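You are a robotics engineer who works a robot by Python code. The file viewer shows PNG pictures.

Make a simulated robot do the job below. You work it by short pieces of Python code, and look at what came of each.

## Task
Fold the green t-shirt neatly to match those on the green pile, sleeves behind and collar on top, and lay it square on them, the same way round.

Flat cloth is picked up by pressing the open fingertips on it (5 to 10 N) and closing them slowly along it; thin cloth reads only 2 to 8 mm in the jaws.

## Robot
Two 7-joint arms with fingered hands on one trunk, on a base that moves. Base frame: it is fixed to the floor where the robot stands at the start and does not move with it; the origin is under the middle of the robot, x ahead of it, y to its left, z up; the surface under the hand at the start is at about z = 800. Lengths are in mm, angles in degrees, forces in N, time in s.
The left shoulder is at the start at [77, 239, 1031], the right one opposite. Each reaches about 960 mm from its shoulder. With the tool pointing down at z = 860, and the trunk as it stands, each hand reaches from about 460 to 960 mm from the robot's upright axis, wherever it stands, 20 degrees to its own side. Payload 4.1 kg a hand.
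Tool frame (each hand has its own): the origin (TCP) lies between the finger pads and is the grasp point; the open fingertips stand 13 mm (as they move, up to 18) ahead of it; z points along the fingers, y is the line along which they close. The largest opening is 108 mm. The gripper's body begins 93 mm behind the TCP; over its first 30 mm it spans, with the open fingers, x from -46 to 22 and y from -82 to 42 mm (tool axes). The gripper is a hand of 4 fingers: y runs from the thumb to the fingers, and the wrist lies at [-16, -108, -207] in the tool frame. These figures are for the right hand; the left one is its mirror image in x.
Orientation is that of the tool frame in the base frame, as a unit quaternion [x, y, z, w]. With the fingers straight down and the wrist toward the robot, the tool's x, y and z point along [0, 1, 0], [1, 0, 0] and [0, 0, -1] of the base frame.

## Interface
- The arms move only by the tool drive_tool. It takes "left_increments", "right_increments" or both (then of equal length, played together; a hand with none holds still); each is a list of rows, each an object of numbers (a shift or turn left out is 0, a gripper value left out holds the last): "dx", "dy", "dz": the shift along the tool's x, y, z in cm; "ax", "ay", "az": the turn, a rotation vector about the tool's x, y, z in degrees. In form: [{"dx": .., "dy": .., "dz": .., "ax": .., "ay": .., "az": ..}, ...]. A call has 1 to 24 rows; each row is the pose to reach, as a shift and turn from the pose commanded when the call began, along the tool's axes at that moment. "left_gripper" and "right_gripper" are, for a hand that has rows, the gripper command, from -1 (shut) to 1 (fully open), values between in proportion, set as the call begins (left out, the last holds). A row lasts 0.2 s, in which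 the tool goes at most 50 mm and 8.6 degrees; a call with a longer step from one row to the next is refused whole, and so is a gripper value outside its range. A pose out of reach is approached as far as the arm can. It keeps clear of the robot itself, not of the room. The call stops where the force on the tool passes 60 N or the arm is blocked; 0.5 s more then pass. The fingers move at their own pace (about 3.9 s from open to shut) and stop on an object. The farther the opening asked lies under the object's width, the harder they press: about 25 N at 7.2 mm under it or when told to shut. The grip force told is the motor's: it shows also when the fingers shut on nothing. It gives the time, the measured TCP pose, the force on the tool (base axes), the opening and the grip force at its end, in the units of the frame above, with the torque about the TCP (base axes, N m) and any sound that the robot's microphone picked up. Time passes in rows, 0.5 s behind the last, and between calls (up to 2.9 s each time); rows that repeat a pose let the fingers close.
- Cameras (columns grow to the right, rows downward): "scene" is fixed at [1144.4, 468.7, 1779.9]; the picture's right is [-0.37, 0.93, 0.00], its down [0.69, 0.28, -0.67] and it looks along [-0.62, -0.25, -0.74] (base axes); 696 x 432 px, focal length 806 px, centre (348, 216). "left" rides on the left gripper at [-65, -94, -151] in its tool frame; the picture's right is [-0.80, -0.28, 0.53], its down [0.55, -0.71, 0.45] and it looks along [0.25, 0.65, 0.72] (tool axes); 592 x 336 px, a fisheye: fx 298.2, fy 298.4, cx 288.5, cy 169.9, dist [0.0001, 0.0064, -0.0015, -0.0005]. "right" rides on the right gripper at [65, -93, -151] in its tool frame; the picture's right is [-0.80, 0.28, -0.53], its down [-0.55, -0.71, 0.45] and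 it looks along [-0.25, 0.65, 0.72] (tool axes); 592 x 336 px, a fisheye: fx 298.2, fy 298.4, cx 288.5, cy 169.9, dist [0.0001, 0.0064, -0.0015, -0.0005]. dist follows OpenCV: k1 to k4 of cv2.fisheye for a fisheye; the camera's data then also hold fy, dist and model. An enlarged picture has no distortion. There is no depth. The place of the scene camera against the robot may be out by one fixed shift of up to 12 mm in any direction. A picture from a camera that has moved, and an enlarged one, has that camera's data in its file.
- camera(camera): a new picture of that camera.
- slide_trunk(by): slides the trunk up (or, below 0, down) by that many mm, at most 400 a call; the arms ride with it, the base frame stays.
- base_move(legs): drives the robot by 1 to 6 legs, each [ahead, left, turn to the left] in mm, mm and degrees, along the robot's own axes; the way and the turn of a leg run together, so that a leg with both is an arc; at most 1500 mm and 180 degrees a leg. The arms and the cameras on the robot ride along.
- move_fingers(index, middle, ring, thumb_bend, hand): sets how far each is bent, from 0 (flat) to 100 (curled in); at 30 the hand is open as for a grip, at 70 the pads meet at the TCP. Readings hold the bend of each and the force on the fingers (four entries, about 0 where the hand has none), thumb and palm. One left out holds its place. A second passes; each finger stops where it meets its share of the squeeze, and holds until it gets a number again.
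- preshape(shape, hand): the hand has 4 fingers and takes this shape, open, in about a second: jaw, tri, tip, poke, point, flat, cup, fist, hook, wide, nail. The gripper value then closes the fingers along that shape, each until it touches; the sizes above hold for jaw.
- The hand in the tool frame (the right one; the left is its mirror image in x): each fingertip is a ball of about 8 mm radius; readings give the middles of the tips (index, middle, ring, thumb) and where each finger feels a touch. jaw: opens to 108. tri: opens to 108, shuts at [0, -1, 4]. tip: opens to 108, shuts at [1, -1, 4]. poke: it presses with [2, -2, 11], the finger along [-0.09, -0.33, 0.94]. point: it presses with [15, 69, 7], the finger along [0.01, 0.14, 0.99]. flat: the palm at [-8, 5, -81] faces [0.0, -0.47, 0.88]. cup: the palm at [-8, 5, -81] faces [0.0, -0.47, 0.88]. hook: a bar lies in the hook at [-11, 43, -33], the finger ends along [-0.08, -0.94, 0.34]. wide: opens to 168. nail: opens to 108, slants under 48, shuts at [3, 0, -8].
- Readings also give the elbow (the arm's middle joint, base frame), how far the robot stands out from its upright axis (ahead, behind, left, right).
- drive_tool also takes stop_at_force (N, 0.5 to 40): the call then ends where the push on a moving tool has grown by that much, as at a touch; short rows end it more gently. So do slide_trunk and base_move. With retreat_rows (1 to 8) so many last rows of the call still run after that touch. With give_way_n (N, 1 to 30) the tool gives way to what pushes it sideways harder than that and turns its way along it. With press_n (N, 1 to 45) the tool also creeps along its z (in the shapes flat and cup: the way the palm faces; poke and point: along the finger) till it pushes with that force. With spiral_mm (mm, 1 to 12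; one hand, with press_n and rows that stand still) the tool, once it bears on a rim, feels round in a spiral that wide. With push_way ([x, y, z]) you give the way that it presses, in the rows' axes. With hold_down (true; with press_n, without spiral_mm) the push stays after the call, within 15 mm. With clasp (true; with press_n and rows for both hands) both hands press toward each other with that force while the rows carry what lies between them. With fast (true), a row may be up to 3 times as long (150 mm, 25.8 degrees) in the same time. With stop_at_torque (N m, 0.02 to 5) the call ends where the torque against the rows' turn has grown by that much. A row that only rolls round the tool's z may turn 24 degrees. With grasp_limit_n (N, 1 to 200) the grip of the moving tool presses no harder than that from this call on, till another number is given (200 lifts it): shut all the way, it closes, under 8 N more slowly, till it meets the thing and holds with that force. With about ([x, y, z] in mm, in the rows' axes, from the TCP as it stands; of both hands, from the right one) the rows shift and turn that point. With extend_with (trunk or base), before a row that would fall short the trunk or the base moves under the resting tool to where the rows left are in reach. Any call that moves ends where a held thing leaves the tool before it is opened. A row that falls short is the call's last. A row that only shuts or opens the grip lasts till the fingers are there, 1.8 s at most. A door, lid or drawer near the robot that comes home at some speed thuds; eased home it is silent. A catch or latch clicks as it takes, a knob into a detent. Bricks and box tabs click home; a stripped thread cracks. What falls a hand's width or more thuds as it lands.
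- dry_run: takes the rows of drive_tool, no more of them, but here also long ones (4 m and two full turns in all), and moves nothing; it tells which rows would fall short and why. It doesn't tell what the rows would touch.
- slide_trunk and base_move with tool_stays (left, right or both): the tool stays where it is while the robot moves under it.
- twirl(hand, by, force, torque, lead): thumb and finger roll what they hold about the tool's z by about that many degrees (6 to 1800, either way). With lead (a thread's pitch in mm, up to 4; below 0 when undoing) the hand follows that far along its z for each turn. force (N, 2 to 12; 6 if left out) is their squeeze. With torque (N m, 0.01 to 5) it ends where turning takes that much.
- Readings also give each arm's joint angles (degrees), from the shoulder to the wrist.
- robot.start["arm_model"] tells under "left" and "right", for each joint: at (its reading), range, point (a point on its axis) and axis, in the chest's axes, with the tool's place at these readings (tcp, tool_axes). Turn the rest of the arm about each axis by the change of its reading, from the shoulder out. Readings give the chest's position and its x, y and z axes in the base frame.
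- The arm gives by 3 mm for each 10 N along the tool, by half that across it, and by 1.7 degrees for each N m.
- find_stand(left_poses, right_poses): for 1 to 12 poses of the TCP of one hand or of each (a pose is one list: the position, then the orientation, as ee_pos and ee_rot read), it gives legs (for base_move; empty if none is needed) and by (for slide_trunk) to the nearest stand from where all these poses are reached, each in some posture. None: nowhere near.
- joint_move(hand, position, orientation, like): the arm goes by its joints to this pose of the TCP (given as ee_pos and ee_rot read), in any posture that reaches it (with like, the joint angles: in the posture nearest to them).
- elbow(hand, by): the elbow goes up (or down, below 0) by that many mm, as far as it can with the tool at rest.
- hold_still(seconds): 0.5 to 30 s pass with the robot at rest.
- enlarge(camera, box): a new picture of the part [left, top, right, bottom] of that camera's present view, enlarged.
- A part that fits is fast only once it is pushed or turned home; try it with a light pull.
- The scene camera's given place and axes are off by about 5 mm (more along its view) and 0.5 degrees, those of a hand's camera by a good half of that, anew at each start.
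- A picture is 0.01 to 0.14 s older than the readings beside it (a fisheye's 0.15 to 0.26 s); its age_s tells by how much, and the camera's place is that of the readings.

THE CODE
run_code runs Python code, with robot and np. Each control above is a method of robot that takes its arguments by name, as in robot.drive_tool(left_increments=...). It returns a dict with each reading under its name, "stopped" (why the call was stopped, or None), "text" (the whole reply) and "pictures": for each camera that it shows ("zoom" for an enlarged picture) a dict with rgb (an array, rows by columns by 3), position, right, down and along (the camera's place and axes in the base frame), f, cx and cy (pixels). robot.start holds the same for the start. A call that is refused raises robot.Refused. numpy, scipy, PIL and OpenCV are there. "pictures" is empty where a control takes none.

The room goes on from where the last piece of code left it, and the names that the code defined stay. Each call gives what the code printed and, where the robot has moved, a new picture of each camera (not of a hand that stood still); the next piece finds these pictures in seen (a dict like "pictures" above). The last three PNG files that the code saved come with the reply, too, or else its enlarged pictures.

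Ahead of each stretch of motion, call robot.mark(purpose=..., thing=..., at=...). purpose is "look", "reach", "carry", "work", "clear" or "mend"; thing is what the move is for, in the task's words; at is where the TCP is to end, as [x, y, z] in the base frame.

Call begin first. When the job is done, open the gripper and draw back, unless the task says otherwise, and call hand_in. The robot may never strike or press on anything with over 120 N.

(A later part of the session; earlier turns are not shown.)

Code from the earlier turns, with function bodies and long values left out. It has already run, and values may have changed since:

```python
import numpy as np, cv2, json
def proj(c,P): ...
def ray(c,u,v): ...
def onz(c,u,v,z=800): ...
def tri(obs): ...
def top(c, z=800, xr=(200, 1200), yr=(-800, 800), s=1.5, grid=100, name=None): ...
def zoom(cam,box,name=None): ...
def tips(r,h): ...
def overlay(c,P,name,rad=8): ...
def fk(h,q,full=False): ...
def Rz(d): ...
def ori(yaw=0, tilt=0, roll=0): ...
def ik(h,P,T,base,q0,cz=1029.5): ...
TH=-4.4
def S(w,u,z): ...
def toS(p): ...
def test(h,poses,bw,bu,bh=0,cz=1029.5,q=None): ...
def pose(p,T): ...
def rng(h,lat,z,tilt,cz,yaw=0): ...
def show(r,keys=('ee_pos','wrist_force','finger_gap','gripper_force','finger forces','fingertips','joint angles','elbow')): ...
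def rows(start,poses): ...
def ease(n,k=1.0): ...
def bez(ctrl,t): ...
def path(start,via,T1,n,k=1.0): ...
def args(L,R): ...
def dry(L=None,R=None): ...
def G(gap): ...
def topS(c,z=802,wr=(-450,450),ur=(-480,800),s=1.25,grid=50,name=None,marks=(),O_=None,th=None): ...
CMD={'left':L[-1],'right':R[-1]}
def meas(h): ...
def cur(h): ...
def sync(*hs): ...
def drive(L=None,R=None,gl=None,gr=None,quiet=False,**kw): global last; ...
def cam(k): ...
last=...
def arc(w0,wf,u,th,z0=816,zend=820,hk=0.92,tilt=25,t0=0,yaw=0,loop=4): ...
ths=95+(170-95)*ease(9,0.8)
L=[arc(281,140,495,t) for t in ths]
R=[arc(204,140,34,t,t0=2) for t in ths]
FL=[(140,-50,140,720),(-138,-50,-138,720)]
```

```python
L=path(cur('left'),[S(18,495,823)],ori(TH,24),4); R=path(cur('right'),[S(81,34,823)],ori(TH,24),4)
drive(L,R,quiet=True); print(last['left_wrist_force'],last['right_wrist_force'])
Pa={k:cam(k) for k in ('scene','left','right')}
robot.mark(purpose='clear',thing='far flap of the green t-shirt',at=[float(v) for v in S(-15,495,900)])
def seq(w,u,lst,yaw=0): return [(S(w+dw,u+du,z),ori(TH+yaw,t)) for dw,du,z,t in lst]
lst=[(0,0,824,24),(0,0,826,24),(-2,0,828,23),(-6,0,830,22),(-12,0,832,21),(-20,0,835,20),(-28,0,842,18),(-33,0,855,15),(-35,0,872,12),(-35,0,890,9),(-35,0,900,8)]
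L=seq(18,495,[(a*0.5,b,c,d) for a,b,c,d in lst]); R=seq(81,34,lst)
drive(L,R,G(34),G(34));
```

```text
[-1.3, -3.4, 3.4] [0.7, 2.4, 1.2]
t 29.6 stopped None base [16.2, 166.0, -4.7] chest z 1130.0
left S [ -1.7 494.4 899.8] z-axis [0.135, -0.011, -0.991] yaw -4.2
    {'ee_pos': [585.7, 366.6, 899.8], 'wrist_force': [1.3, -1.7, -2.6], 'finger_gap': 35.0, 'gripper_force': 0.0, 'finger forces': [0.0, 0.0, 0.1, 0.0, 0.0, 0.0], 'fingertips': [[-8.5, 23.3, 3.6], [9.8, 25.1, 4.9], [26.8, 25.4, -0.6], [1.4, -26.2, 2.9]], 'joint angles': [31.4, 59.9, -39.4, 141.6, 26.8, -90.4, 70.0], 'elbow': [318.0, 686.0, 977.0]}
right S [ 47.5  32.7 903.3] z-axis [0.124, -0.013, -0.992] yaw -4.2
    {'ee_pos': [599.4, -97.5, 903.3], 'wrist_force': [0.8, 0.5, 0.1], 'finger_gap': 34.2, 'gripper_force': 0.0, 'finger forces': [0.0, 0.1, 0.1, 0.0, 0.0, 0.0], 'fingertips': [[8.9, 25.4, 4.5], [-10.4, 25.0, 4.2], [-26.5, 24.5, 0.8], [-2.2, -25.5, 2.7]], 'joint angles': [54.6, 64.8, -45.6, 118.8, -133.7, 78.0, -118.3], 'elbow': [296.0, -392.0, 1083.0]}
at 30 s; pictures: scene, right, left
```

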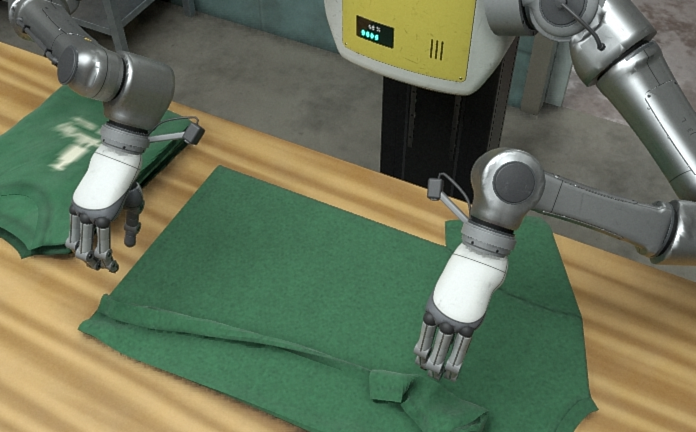

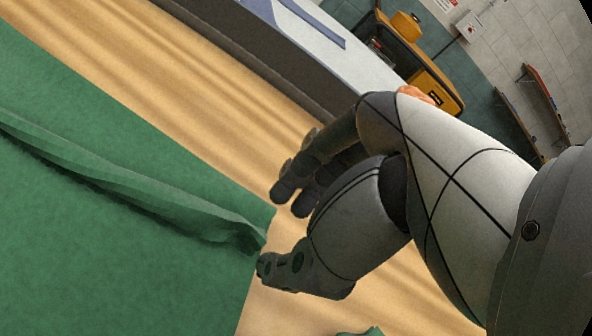

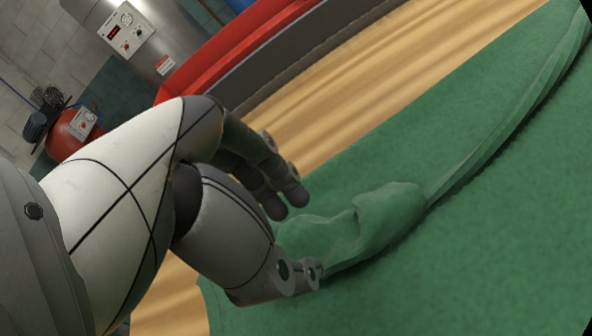

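```python
A=zoom('scene',[60,260,260,400],'a.png')
B=zoom('scene',[330,330,510,432],'b.png')
C=zoom('left',[250,130,470,330],'c.png')
```

```text
at 30 s; pictures: a.png, b.png, c.png
```

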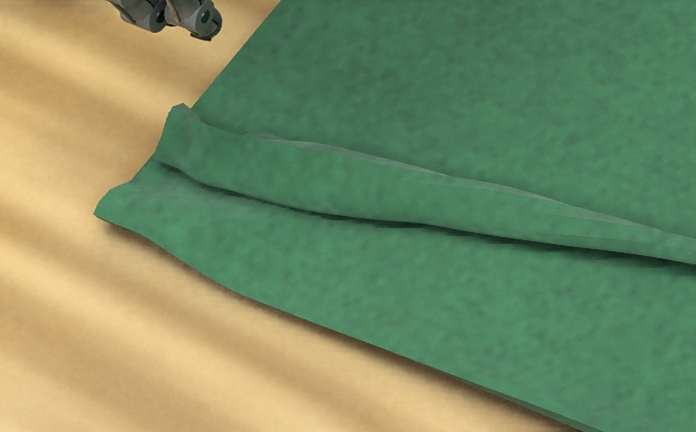

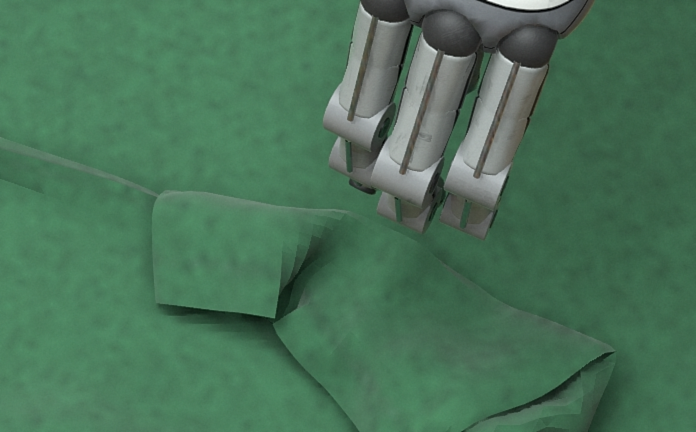

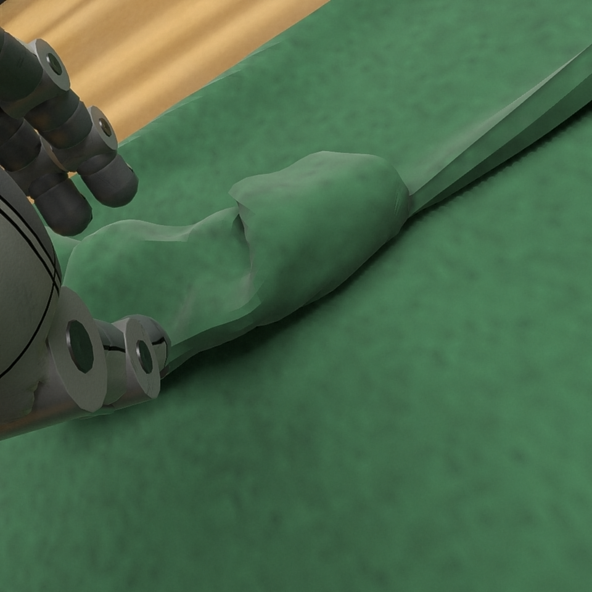

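```python
D=zoom('right',[110,130,310,300],'a.png')
_=topS(cam('scene'),z=808,wr=(-300,300),ur=(-80,750),s=0.8,name='b.png',marks=FL)
_=topS(cam('left'),z=808,wr=(-100,300),ur=(-80,750),s=0.8,name='c.png',marks=FL)
```

```text
at 30 s; pictures: a.png, b.png, c.png
```

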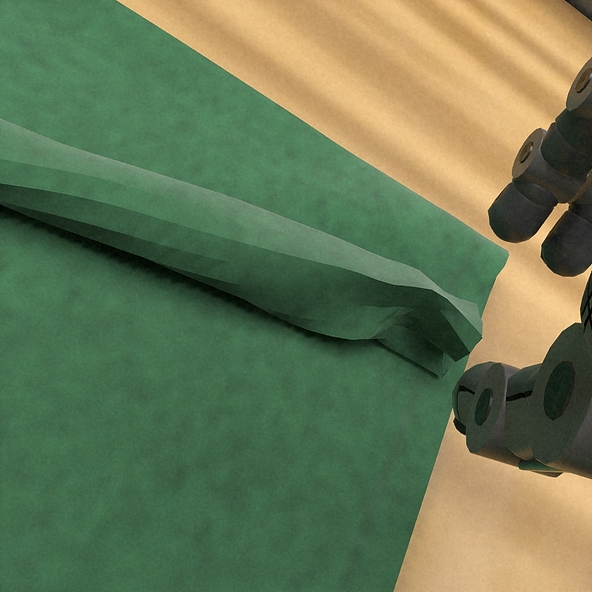

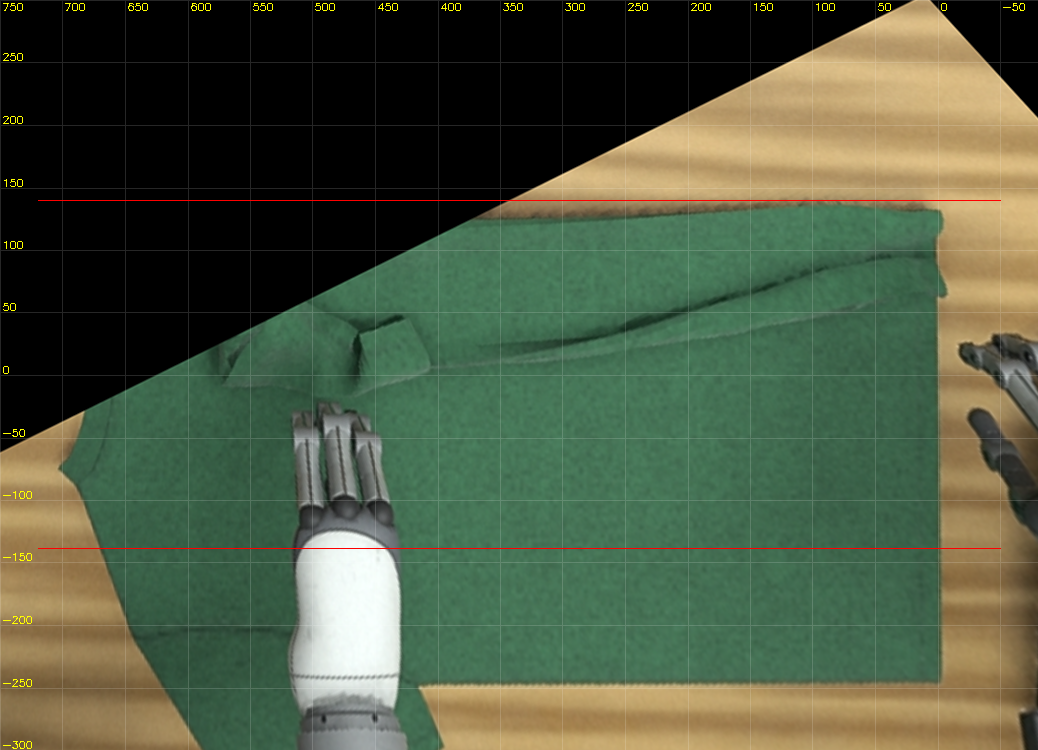

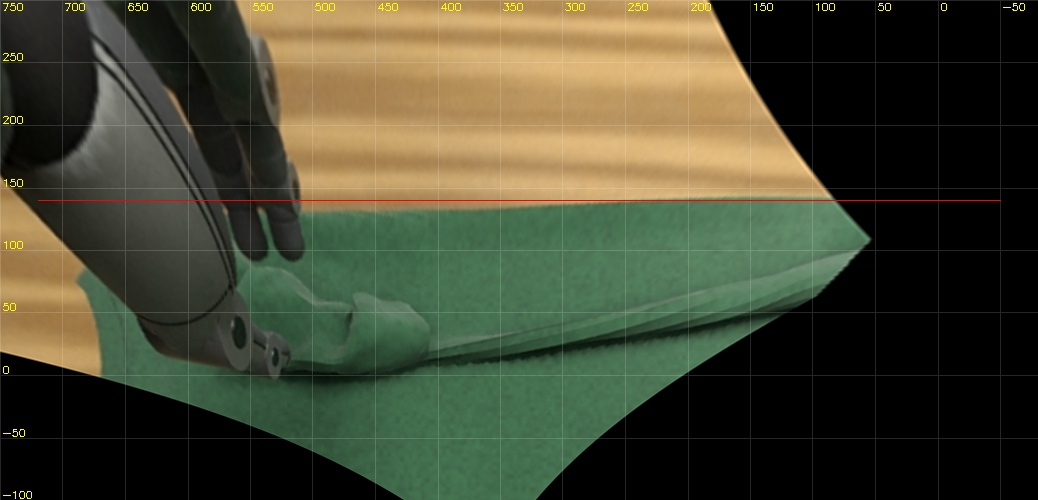

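```python
for k,o in {'pit':[(B,158,195),(C,409,203)],'cuff inner':[(B,156,303),(C,325,152)],'pleat':[(B,276,317),(C,230,193)]}.items():
    p,e=tri(o); print(k,toS(p),e)
for k,o in {'hem fold':[(A,95,213),(D,508,256)],'curl top':[(A,178,104),(D,470,350)],'curl top2':[(A,178,104),(D,482,330)]}.items():
    p,e=tri(o); print(k,toS(p),e)
E=zoom('right',[0,60,130,190],'a.png')
F=zoom('left',[180,170,340,330],'b.png')
_=topS(cam('right'),z=808,wr=(-100,300),ur=(-80,750),s=0.8,name='c.png',marks=FL)
```

```text
pit [ 11.4 409.7 816.2] [array([2.5, 1.1]), array([ 2.2, -1.9])]
cuff inner [ 49.7 424.9 814.6] [array([-2.9, -0.9]), array([-1.8,  1.8])]
pleat [ 44.8 465.9 829.8] [array([-6.8, -1.3]), array([-4.,  4.])]
hem fold [134.8   4.8 815.2] [array([1.5, 0.9]), array([1.8, 0.2])]
curl top [ 75.2  12.4 831. ] [array([4.2, 2.2]), array([6.2, 0.5])]
curl top2 [ 78.9  15.3 838.4] [array([0.8, 0.6]), array([1.4, 0.1])]
at 30 s; pictures: a.png, b.png, c.png
```

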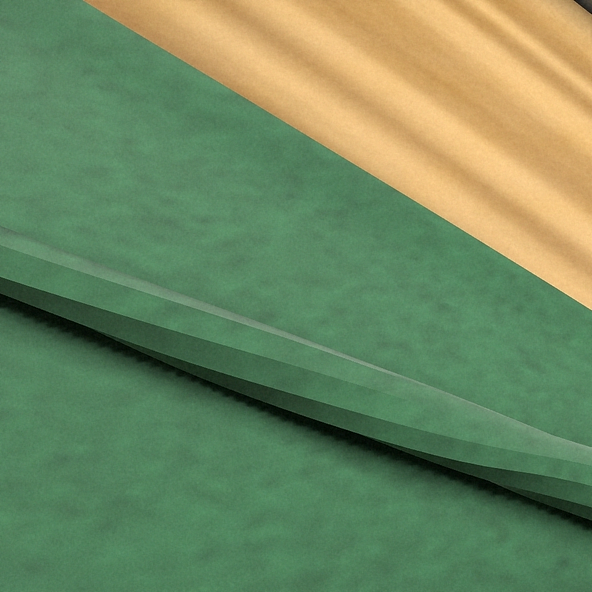

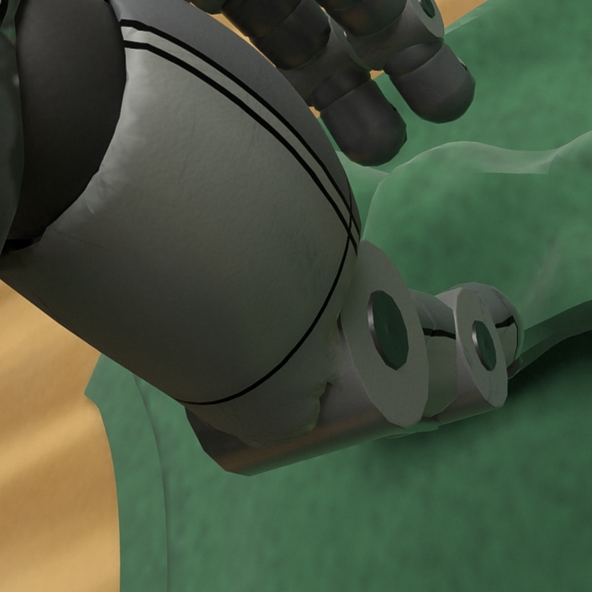

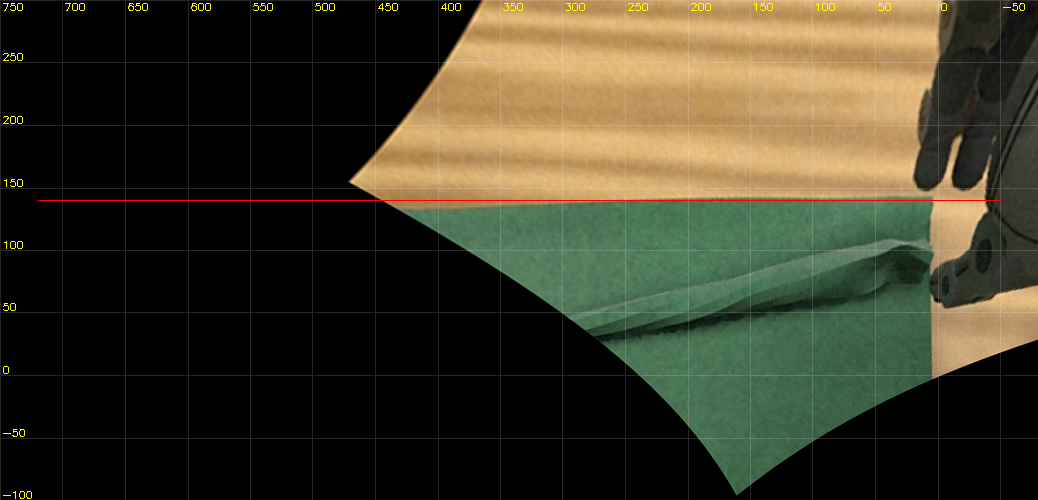

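```python
robot.mark(purpose='reach',thing='curled edge of the far flap of the green t-shirt',at=[float(v) for v in S(98,485,814)])
L=path(cur('left'),[S(100,485,905),S(118,485,860),S(104,485,822)],ori(TH,-2),10)
R=path(cur('right'),[S(120,70,905),S(135,70,860),S(121,70,824)],ori(TH,-2),10)
L+=[(S(100,485,816),ori(TH,-2)),(S(99,485,813.5),ori(TH,-2))]
R+=[(S(117,70,818),ori(TH,-2)),(S(116,70,815),ori(TH,-2))]
drive(L,R,G(13),G(13));
A=zoom('left',[230,150,410,330],'a.png')
B=zoom('right',[170,150,340,320],'b.png')
```

```text
t 32.3 stopped None base [16.3, 166.0, -4.7] chest z 1130.4
left S [ 98.2 484.4 816. ] z-axis [-0.031, -0.004, -0.999] yaw -4.3
    {'ee_pos': [684.6, 348.9, 816.0], 'wrist_force': [3.3, -1.7, 8.0], 'finger_gap': 12.9, 'gripper_force': 0.1, 'finger forces': [0.0, 0.0, 0.1, 0.1, 0.1, 0.1], 'fingertips': [[-8.4, 14.2, 4.0], [10.6, 14.4, 3.9], [26.6, 14.9, 0.3], [-0.2, -14.7, 2.9]], 'joint angles': [38.8, 50.3, -45.2, 115.2, 33.3, -81.0, 60.7], 'elbow': [367.0, 631.0, 957.0]}
right S [116.6  69.4 817.8] z-axis [-0.044, 0.006, -0.999] yaw -4.0
    {'ee_pos': [671.1, -66.3, 817.8], 'wrist_force': [1.5, 0.4, 2.4], 'finger_gap': 14.1, 'gripper_force': 0.1, 'finger forces': [0.0, 0.0, 0.0, 0.0, 0.0, 0.0], 'fingertips': [[7.6, 13.9, 4.2], [-10.5, 14.2, 3.9], [-27.0, 15.0, -0.2], [-0.2, -14.5, 2.6]], 'joint angles': [56.4, 50.7, -51.4, 95.1, -132.4, 73.2, -128.1], 'elbow': [353.0, -331.0, 1036.0]}
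at 33 s; pictures: scene, right, left, a.png, b.png
```

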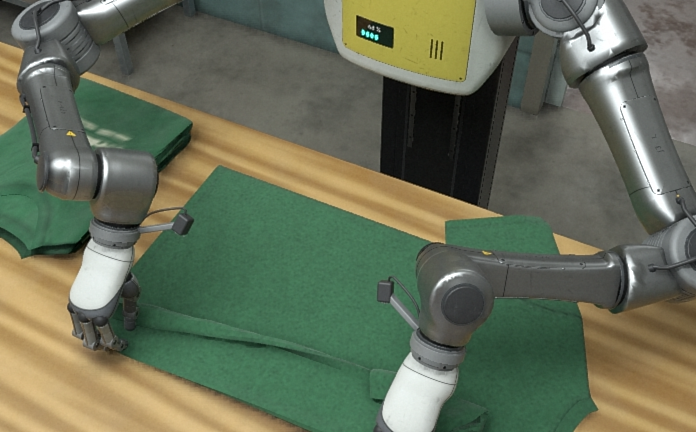

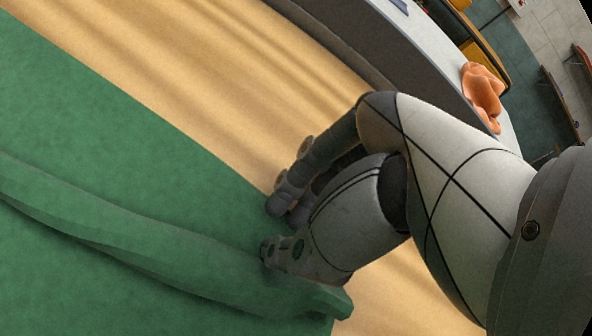

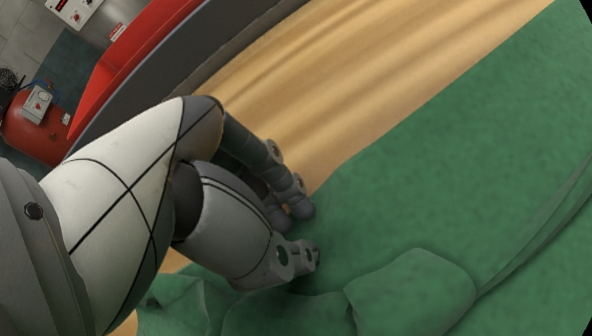

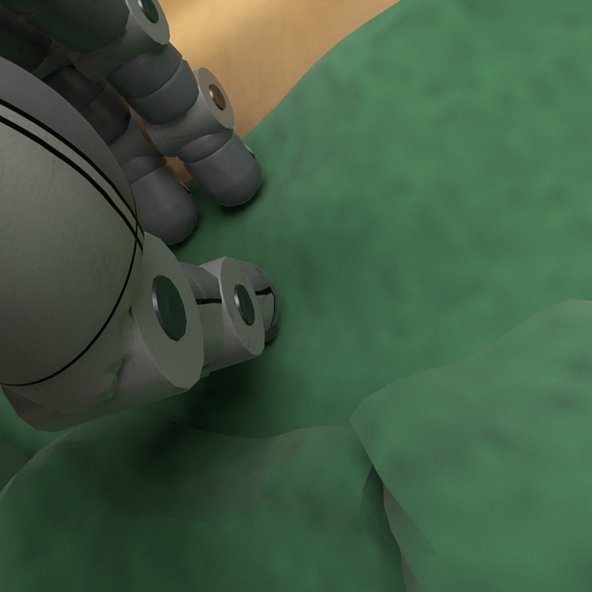

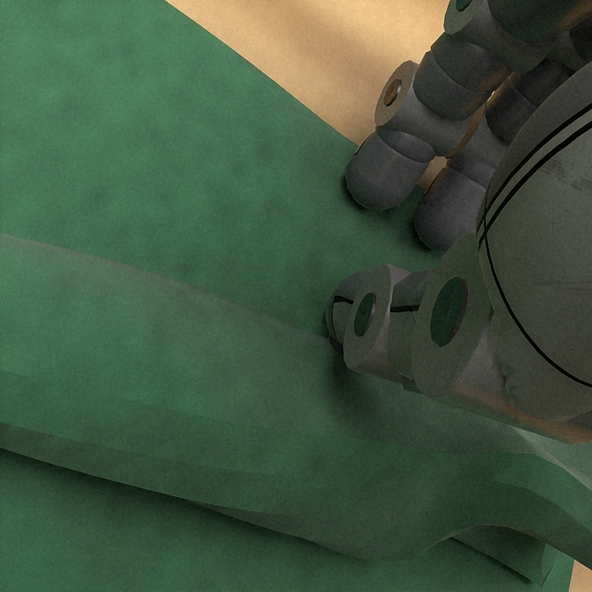

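```python
robot.mark(purpose='work',thing='smooth out the far flap of the green t-shirt',at=[float(v) for v in S(58,485,816)])
f=np.minimum(np.arange(1,19)/17.5,1)
L=[(S(99-42*a,485,813.5+2.0*a),ori(TH,-2)) for a in f]
R=[(S(116-48*a,70,814.2+0.8*a),ori(TH,-2)) for a in f]
drive(L,R,1,1);
```

```text
t 37.2 stopped None base [16.2, 166.0, -4.7] chest z 1129.7
left S [ 55.4 484.5 814.7] z-axis [-0.037, -0.004, -0.999] yaw -4.3
    {'ee_pos': [641.9, 352.3, 814.7], 'wrist_force': [3.3, 0.3, 0.6], 'finger_gap': 101.5, 'gripper_force': 0.1, 'finger forces': [0.1, 0.2, 0.0, 0.1, 0.0, 0.0], 'fingertips': [[-8.8, 59.7, 4.4], [10.9, 60.8, 3.9], [28.4, 63.3, 0.5], [6.4, -56.3, 2.1]], 'joint angles': [34.9, 52.5, -44.6, 123.2, 31.6, -84.1, 63.8], 'elbow': [346.0, 648.0, 951.0]}
right S [ 68.9  69.1 818.4] z-axis [-0.044, 0.006, -0.999] yaw -4.0
    {'ee_pos': [623.5, -62.9, 818.4], 'wrist_force': [1.8, -0.4, 0.3], 'finger_gap': 104.5, 'gripper_force': 0.0, 'finger forces': [0.1, 0.0, 0.1, 0.0, 0.0, 0.0], 'fingertips': [[8.3, 60.8, 4.0], [-10.9, 62.5, 3.9], [-27.3, 61.2, 0.4], [-7.5, -61.2, 2.0]], 'joint angles': [53.6, 53.8, -50.6, 105.3, -133.7, 76.8, -122.8], 'elbow': [333.1, -349.0, 1033.0]}
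at 38 s; pictures: scene, right, left
```

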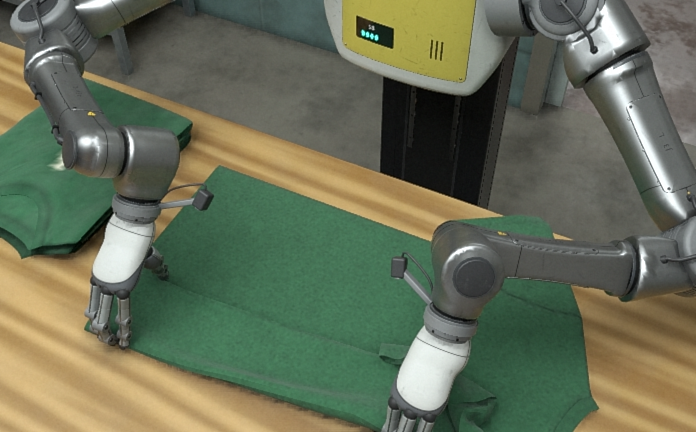

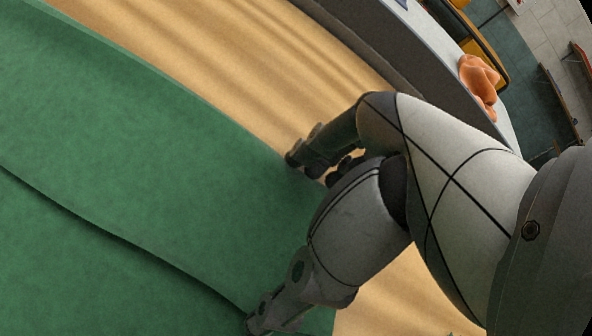

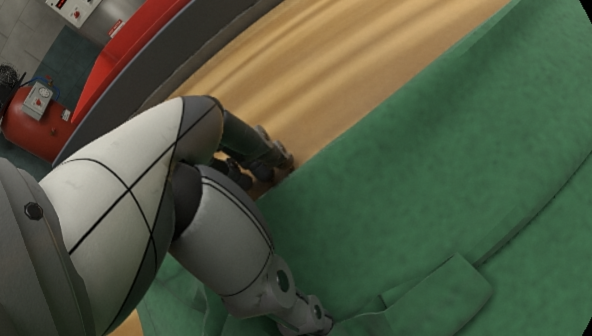

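```python
_=topS(seen['left'],z=806,wr=(-150,250),ur=(100,750),s=0.7,name='a.png',marks=FL+[tuple(toS(p)[:2]) for p in tips(last,'left')])
B=zoom('scene',[330,310,530,432],'b.png')
_=topS(seen['scene'],z=808,wr=(-300,300),ur=(-80,750),s=0.8,name='c.png',marks=FL)
```

```text
at 39 s; pictures: a.png, b.png, c.png
```

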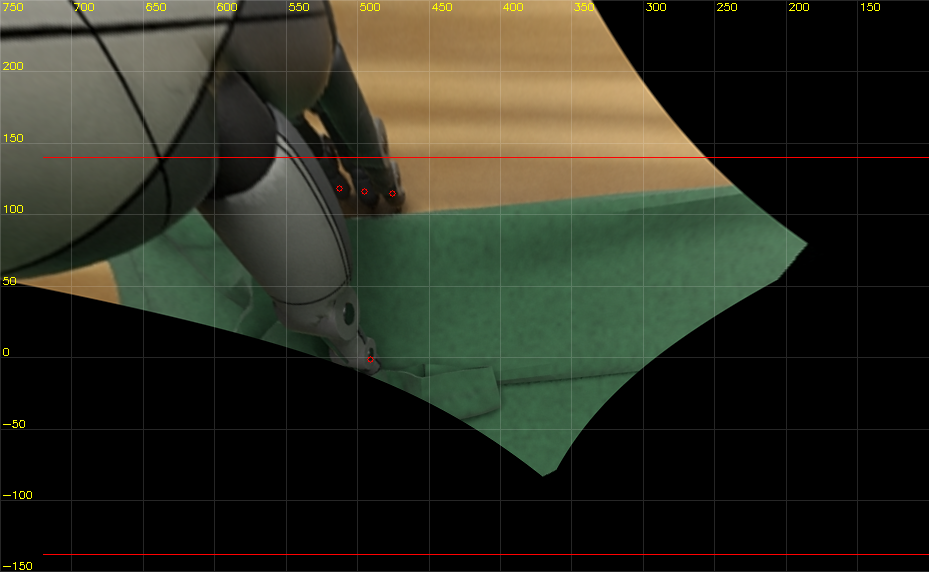

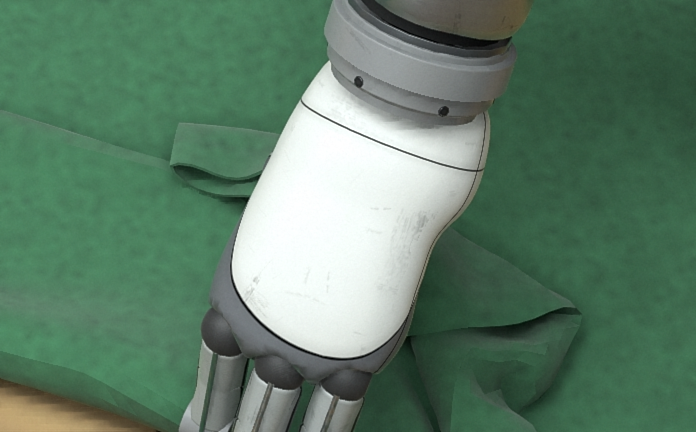

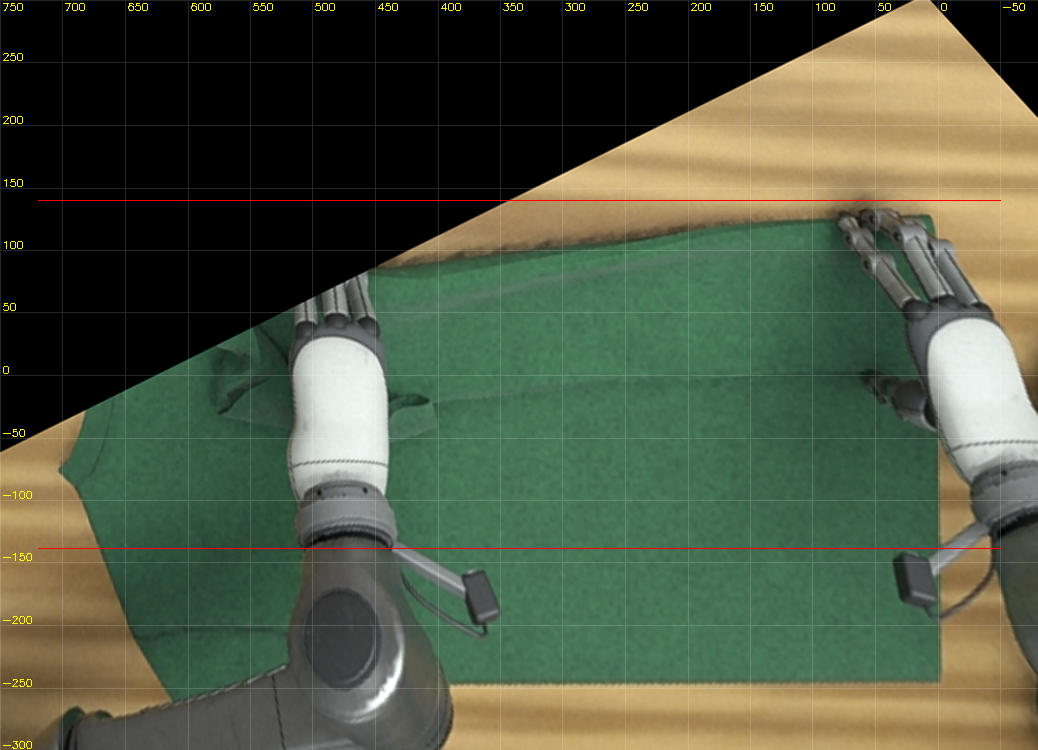

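```python
robot.mark(purpose='mend',thing='push the far flap of the green t-shirt back to its fold line',at=[float(v) for v in S(100,485,816)])
L=path(cur('left'),[S(100,485,816.5)],ori(TH,0.5),8)
drive(L,None);
_=topS(cam('left'),z=806,wr=(-150,250),ur=(100,750),s=0.7,name='a.png',marks=FL+[tuple(toS(p)[:2]) for p in tips(last,'left')])
_=topS(cam('scene'),z=808,wr=(-300,300),ur=(-80,750),s=0.8,name='c.png',marks=FL)
```

```text
t 41.3 stopped None base [16.2, 166.0, -4.7] chest z 1129.7
left S [ 98.1 484.2 815.5] z-axis [0.001, -0.004, -1.0] yaw -4.3
    {'ee_pos': [684.5, 348.7, 815.5], 'wrist_force': [-1.1, 0.2, 0.4], 'finger_gap': 107.5, 'gripper_force': 0.0, 'finger forces': [0.0, 0.0, 0.0, 0.0, 0.0, 0.0], 'fingertips': [[-8.8, 59.7, 4.4], [10.9, 60.8, 3.9], [28.4, 63.3, 0.5], [7.7, -61.7, 2.2]], 'joint angles': [37.7, 50.0, -45.0, 116.1, 30.6, -80.6, 61.0], 'elbow': [363.0, 632.0, 951.0]}
right S [ 68.9  69.1 818.5] z-axis [-0.044, 0.006, -0.999] yaw -4.0
    {'ee_pos': [623.5, -62.9, 818.5], 'wrist_force': [1.7, -0.4, 0.3], 'finger_gap': 104.5, 'gripper_force': 0.0, 'finger forces': [0.0, 0.0, 0.0, 0.1, 0.0, 0.0], 'fingertips': [[8.3, 60.8, 4.0], [-10.9, 62.5, 3.9], [-27.3, 61.2, 0.4], [-7.5, -61.2, 2.0]], 'joint angles': [53.6, 53.8, -50.6, 105.3, -133.7, 76.9, -122.8], 'elbow': [333.1, -349.0, 1033.0]}
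at 41 s; pictures: scene, left, a.png, c.png
```

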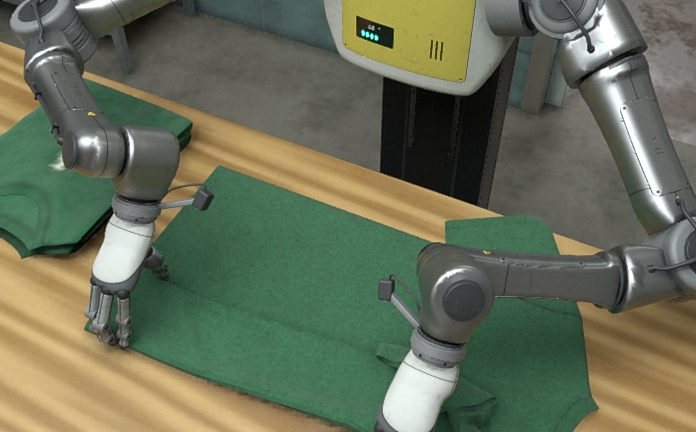

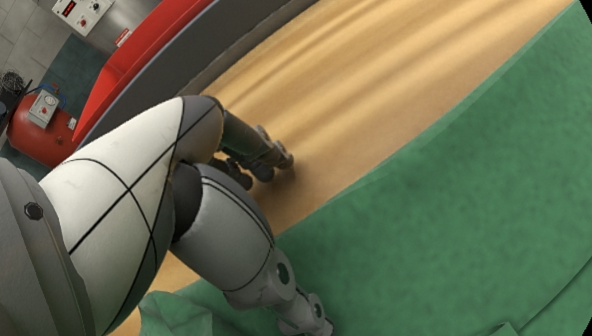

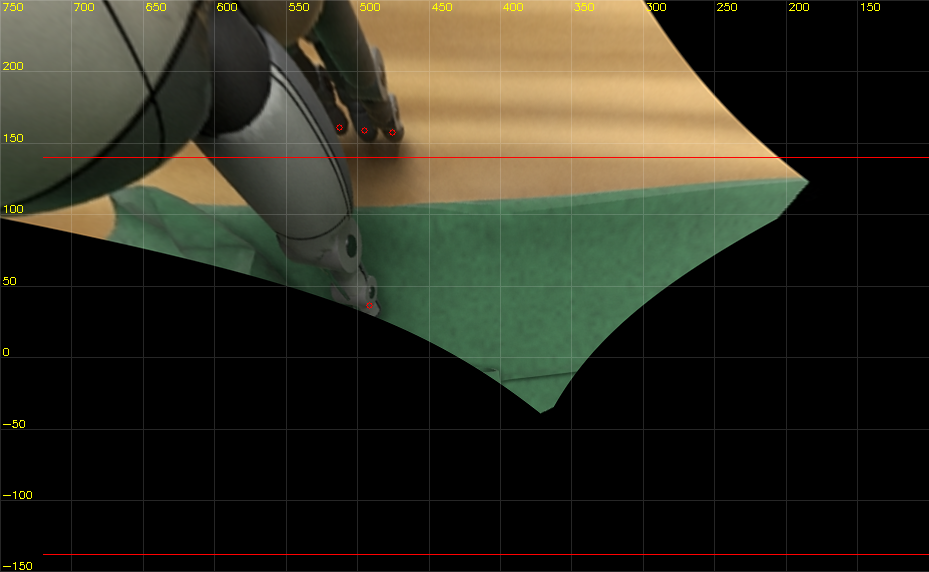

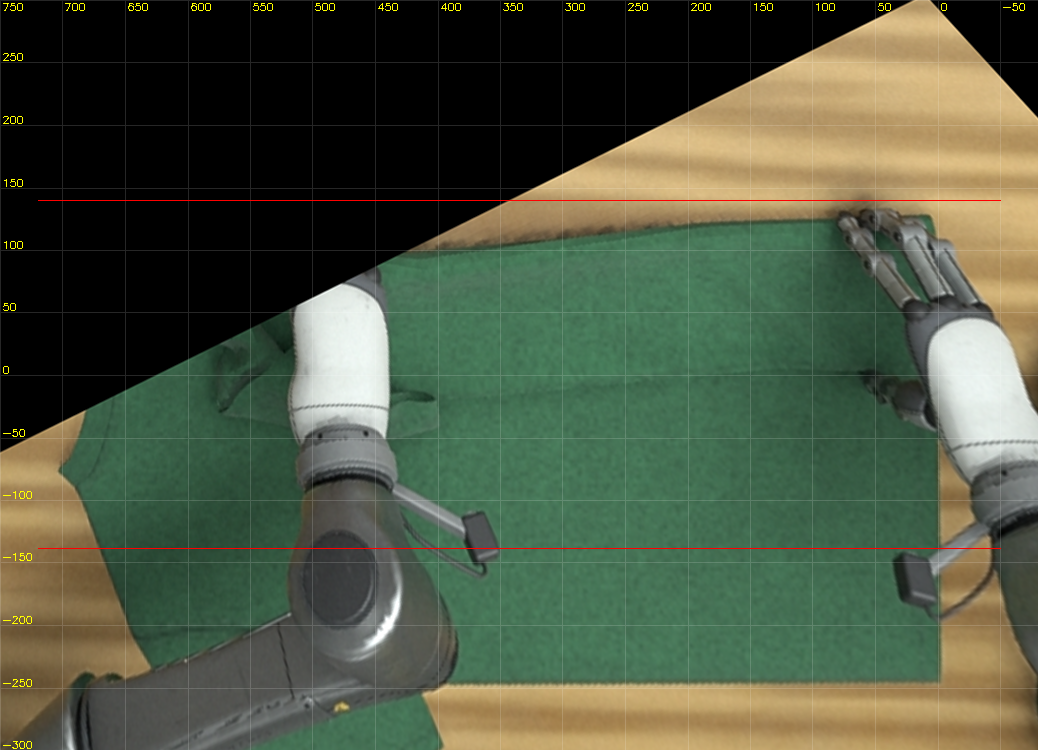

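```python
robot.mark(purpose='look',thing='bunched far sleeve of the green t-shirt',at=[float(v) for v in S(20,640,950)])
L=path(cur('left'),[S(98,485,900),S(60,560,950),S(20,640,950)],ori(TH,0),10)
R=path(cur('right'),[S(68,70,860),S(60,60,875)],ori(TH,0),10)
drive(L,R,G(50),G(50));
_=topS(cam('left'),z=808,wr=(-150,250),ur=(250,750),s=0.55,name='a.png',marks=FL)
B=zoom('scene',[330,310,530,432],'b.png')
C=zoom('left',[300,130,520,336],'c.png')
```

```text
t 44.3 stopped None base [16.2, 166.0, -4.7] chest z 1129.3
left S [ 17.7 640.  948.2] z-axis [0.003, -0.003, -1.0] yaw -4.3
    {'ee_pos': [616.3, 510.3, 948.2], 'wrist_force': [0.6, -2.6, -1.3], 'finger_gap': 49.0, 'gripper_force': 0.1, 'finger forces': [0.0, 0.0, 0.0, 0.0, 0.0, 0.0], 'fingertips': [[-8.0, 32.5, 4.5], [9.9, 32.7, 4.4], [27.4, 33.3, 1.1], [3.4, -32.6, 3.1]], 'joint angles': [24.4, 78.9, -19.1, 130.5, 56.7, -75.7, 53.3], 'elbow': [252.0, 753.0, 1075.0]}
right S [ 61.3  59.6 878.5] z-axis [-0.014, 0.0, -1.0] yaw -4.0
    {'ee_pos': [615.2, -71.8, 878.5], 'wrist_force': [0.7, 0.5, -0.5], 'finger_gap': 49.8, 'gripper_force': 0.1, 'finger forces': [0.1, 0.0, 0.0, 0.0, 0.1, 0.0], 'fingertips': [[8.8, 32.4, 4.2], [-10.2, 32.3, 3.4], [-26.8, 32.6, 0.0], [-3.4, -33.2, 3.0]], 'joint angles': [57.2, 58.0, -48.0, 109.8, -129.3, 80.5, -122.4], 'elbow': [330.0, -363.0, 1067.0]}
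at 44 s; pictures: scene, right, left, a.png, b.png, c.png
```

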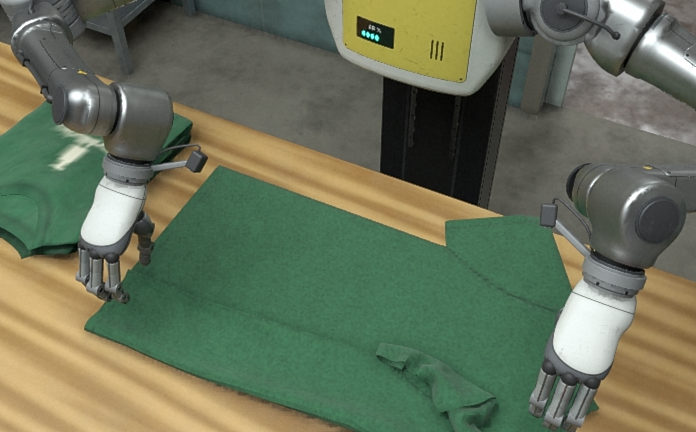

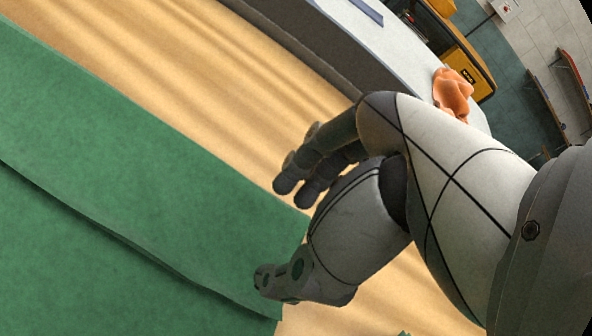

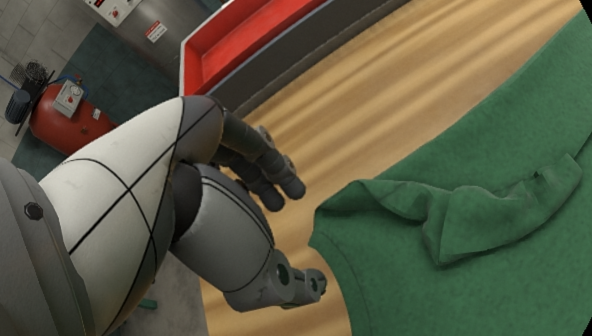

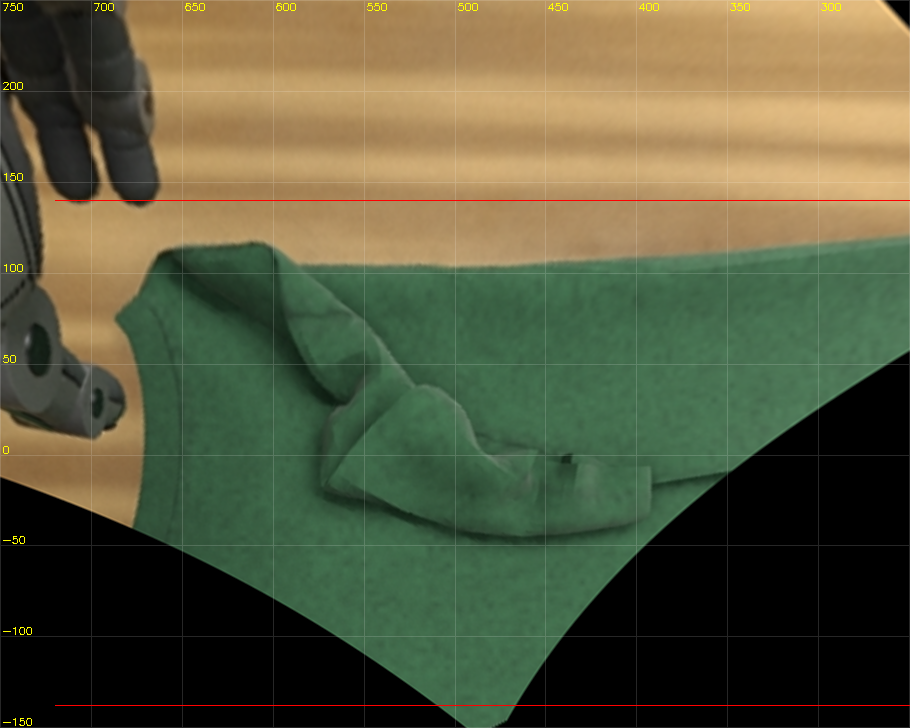

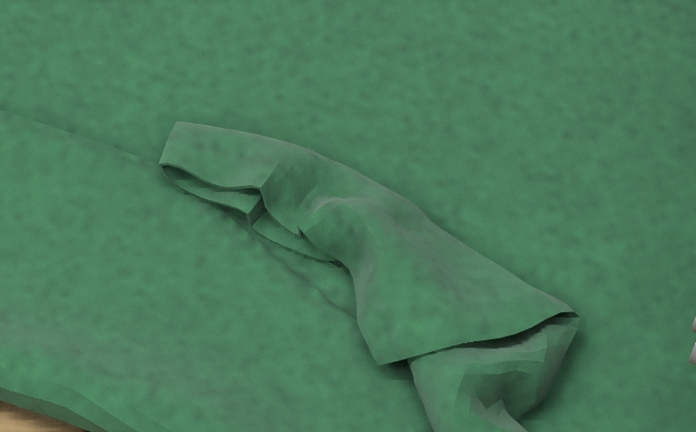

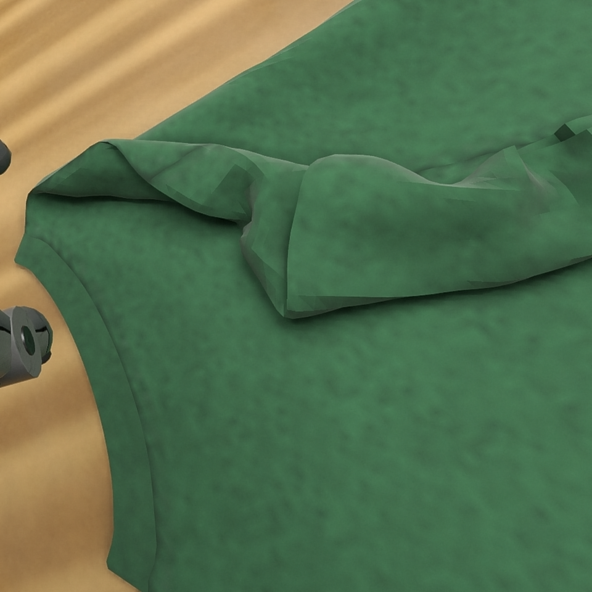

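```python
PL=cam('left')
for k,o in {'bend top end':[(B,578,316),(C,286,318)],'cuff inner':[(B,162,163),(PL,567,153)],'bend low end':[(B,177,122),(PL,582,172)],'pleat':[(B,262,188),(C,570,122)],'pleat2':[(B,302,230),(C,513,146)],'arch':[(B,415,350),(C,305,168)]}.items():
    p,e=tri(o); print(k,toS(p),e)
for z in (810,815,820,825,830,835): print(z,'corner',toS(onz(B,380,365,z)),'arch',toS(onz(C,340,155,z)),'cuff',toS(onz(B,352,275,z)))
PRr=cam('right'); print(proj(PRr,S(30,520,820)))
B2=zoom('scene',[400,345,516,417],'a.png')
C2=zoom('left',[400,150,540,280],'b.png')
_=topS(cam('scene'),z=815,wr=(-150,150),ur=(250,750),s=0.55,name='c.png',marks=FL)
```

```text
bend top end [-21.6 574.9 820. ] [array([-5.8, -2.1]), array([-4.7,  2.7])]
cuff inner [-10.9 405.6 825.4] [array([-2.5, -3.5]), array([-1.4,  0.7])]
bend low end [-34.4 402.  818.9] [array([-1.3, -1.8]), array([-0.7,  0.3])]
pleat [ -8.3 449.9 840.3] [array([-0.8, -0.7]), array([-1.5,  0.4])]
pleat2 [ -4.  467.3 831.6] [array([-5. , -4.8]), array([-8.4,  2.9])]
arch [ 26.9 528.2 833.8] [array([-0.3, -0. ]), array([-0.2,  0.1])]
810 corner [ 25.7 515.8 810. ] arch [ 33.5 507.8 810. ] cuff [ -5.5 491.5 810. ]
815 corner [ 28.4 516.5 815. ] arch [ 31.6 509.  815. ] cuff [ -2.7 492.2 815. ]
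820 corner [ 31.1 517.1 820. ] arch [ 29.7 510.2 820. ] cuff [  0.2 493.  820. ]
825 corner [ 33.7 517.7 825. ] arch [ 27.7 511.3 825. ] cuff [  3.  493.7 825. ]
830 corner [ 36.4 518.4 830. ] arch [ 25.8 512.5 830. ] cuff [  5.9 494.5 830. ]
835 corner [ 39.1 519.  835. ] arch [ 23.9 513.7 835. ] cuff [  8.7 495.3 835. ]
[-88.1  11.6]
at 44 s; pictures: a.png, b.png, c.png
```

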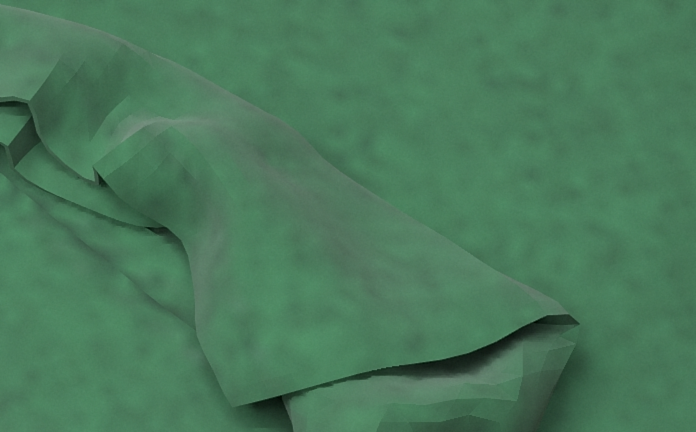

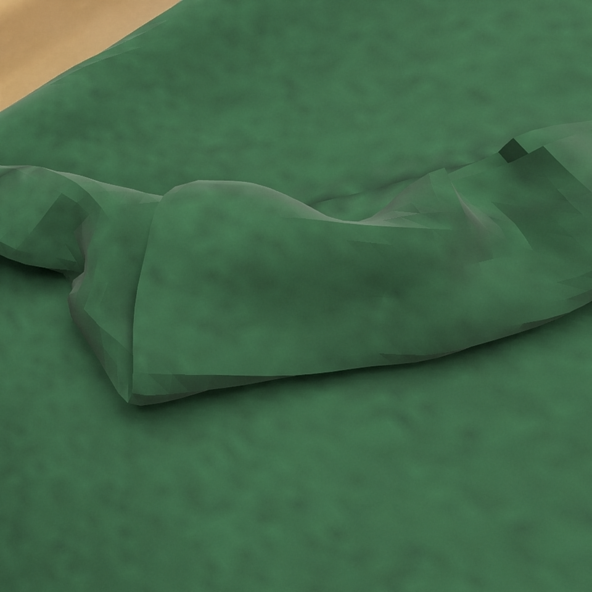

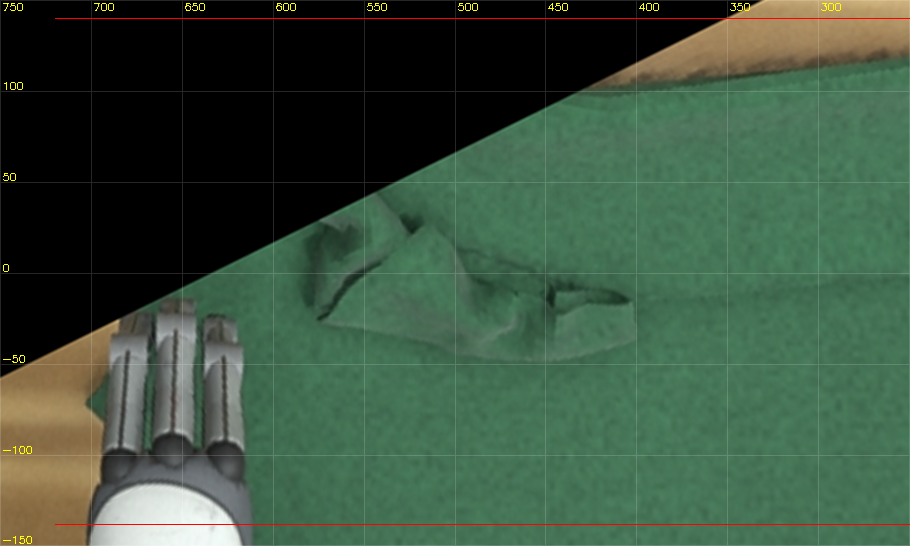

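```python
robot.mark(purpose='mend',thing='cuff corner of the far sleeve of the green t-shirt',at=[float(v) for v in S(34,512,836)])
last=robot.preshape(shape='tip',hand='left'); print(last['left_fingertips'],last['left_finger_gap'],last['left_bend'])
L=path(cur('left'),[S(50,540,940),S(48,512,870)],ori(TH,-28),14)
dry(L+[(S(25,512,832),ori(TH,-28))])
```

```text
[[-1.3, 59.0, 4.9], [10.1, -4.0, -47.7], [27.6, -9.0, -54.0], [6.4, -60.6, 1.7]] 103.7 [31.0, 91.0, 92.0, 31.0]
every row is in reach
left fingertips at the last pose, as now bent (base frame): [[661.0, 377.0, 800.0], [631.0, 391.0, 874.0], [632.0, 408.0, 883.0], [558.0, 393.0, 858.0]]
at 45 s; pictures: scene, left
```

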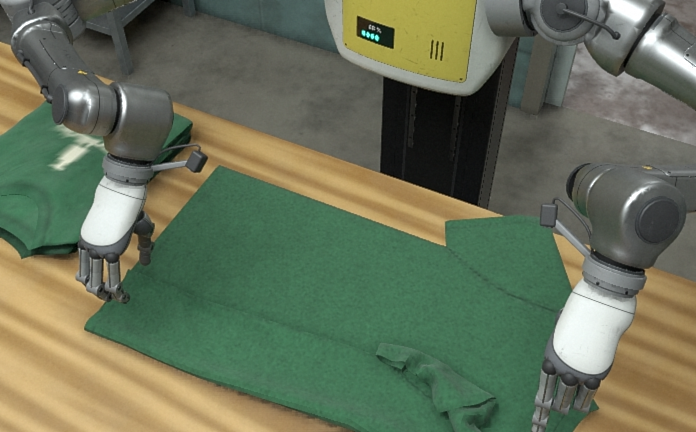

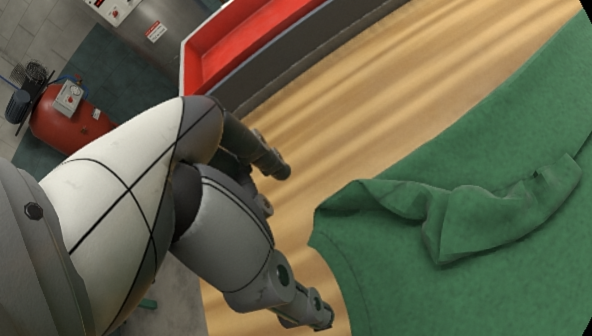

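```python
L=path(cur('left'),[S(45,530,945),S(45,511,900),S(40,511,842)],ori(TH,-28),14)
drive(L,None,G(32));
print([toS(p) for p in tips(last,'left')])
C3=zoom('left',[230,150,410,330],'a.png')
B3=zoom('scene',[380,330,530,432],'b.png')
```

```text
t 48.7 stopped None base [16.2, 166.0, -4.7] chest z 1129.3
left S [ 37.6 510.4 840.8] z-axis [-0.467, 0.03, -0.884] yaw -4.3
    {'ee_pos': [626.1, 379.5, 840.8], 'wrist_force': [2.2, 1.5, -2.2], 'finger_gap': 31.5, 'gripper_force': 0.1, 'finger forces': [0.0, 0.0, 0.1, 0.0, 0.0, 0.0], 'fingertips': [[0.3, 23.1, 4.8], [8.9, -4.1, -50.9], [27.4, -7.6, -59.1], [2.0, -24.1, 3.7]], 'joint angles': [46.5, 54.4, -42.2, 112.4, 65.2, -97.1, 56.8], 'elbow': [391.0, 639.0, 1007.0]}
right S [ 61.3  59.1 878.4] z-axis [-0.014, 0.0, -1.0] yaw -4.0
    {'ee_pos': [615.2, -72.3, 878.4], 'wrist_force': [0.4, 0.1, -0.3], 'finger_gap': 49.8, 'gripper_force': 0.2, 'finger forces': [0.1, 0.1, 0.0, 0.0, 0.1, 0.1], 'fingertips': [[8.8, 32.4, 4.2], [-10.2, 32.3, 3.4], [-26.8, 32.6, 0.0], [-3.4, -33.2, 3.0]], 'joint angles': [57.2, 58.1, -47.9, 109.9, -129.3, 80.5, -122.3], 'elbow': [330.0, -364.0, 1067.0]}
[array([ 55.7, 510.6, 825.7]), array([ 57.7, 519.6, 887.7]), array([ 58.4, 538.1, 896.4]), array([ 14.5, 512.4, 848.8])]
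at 49 s; pictures: scene, left, a.png, b.png
```

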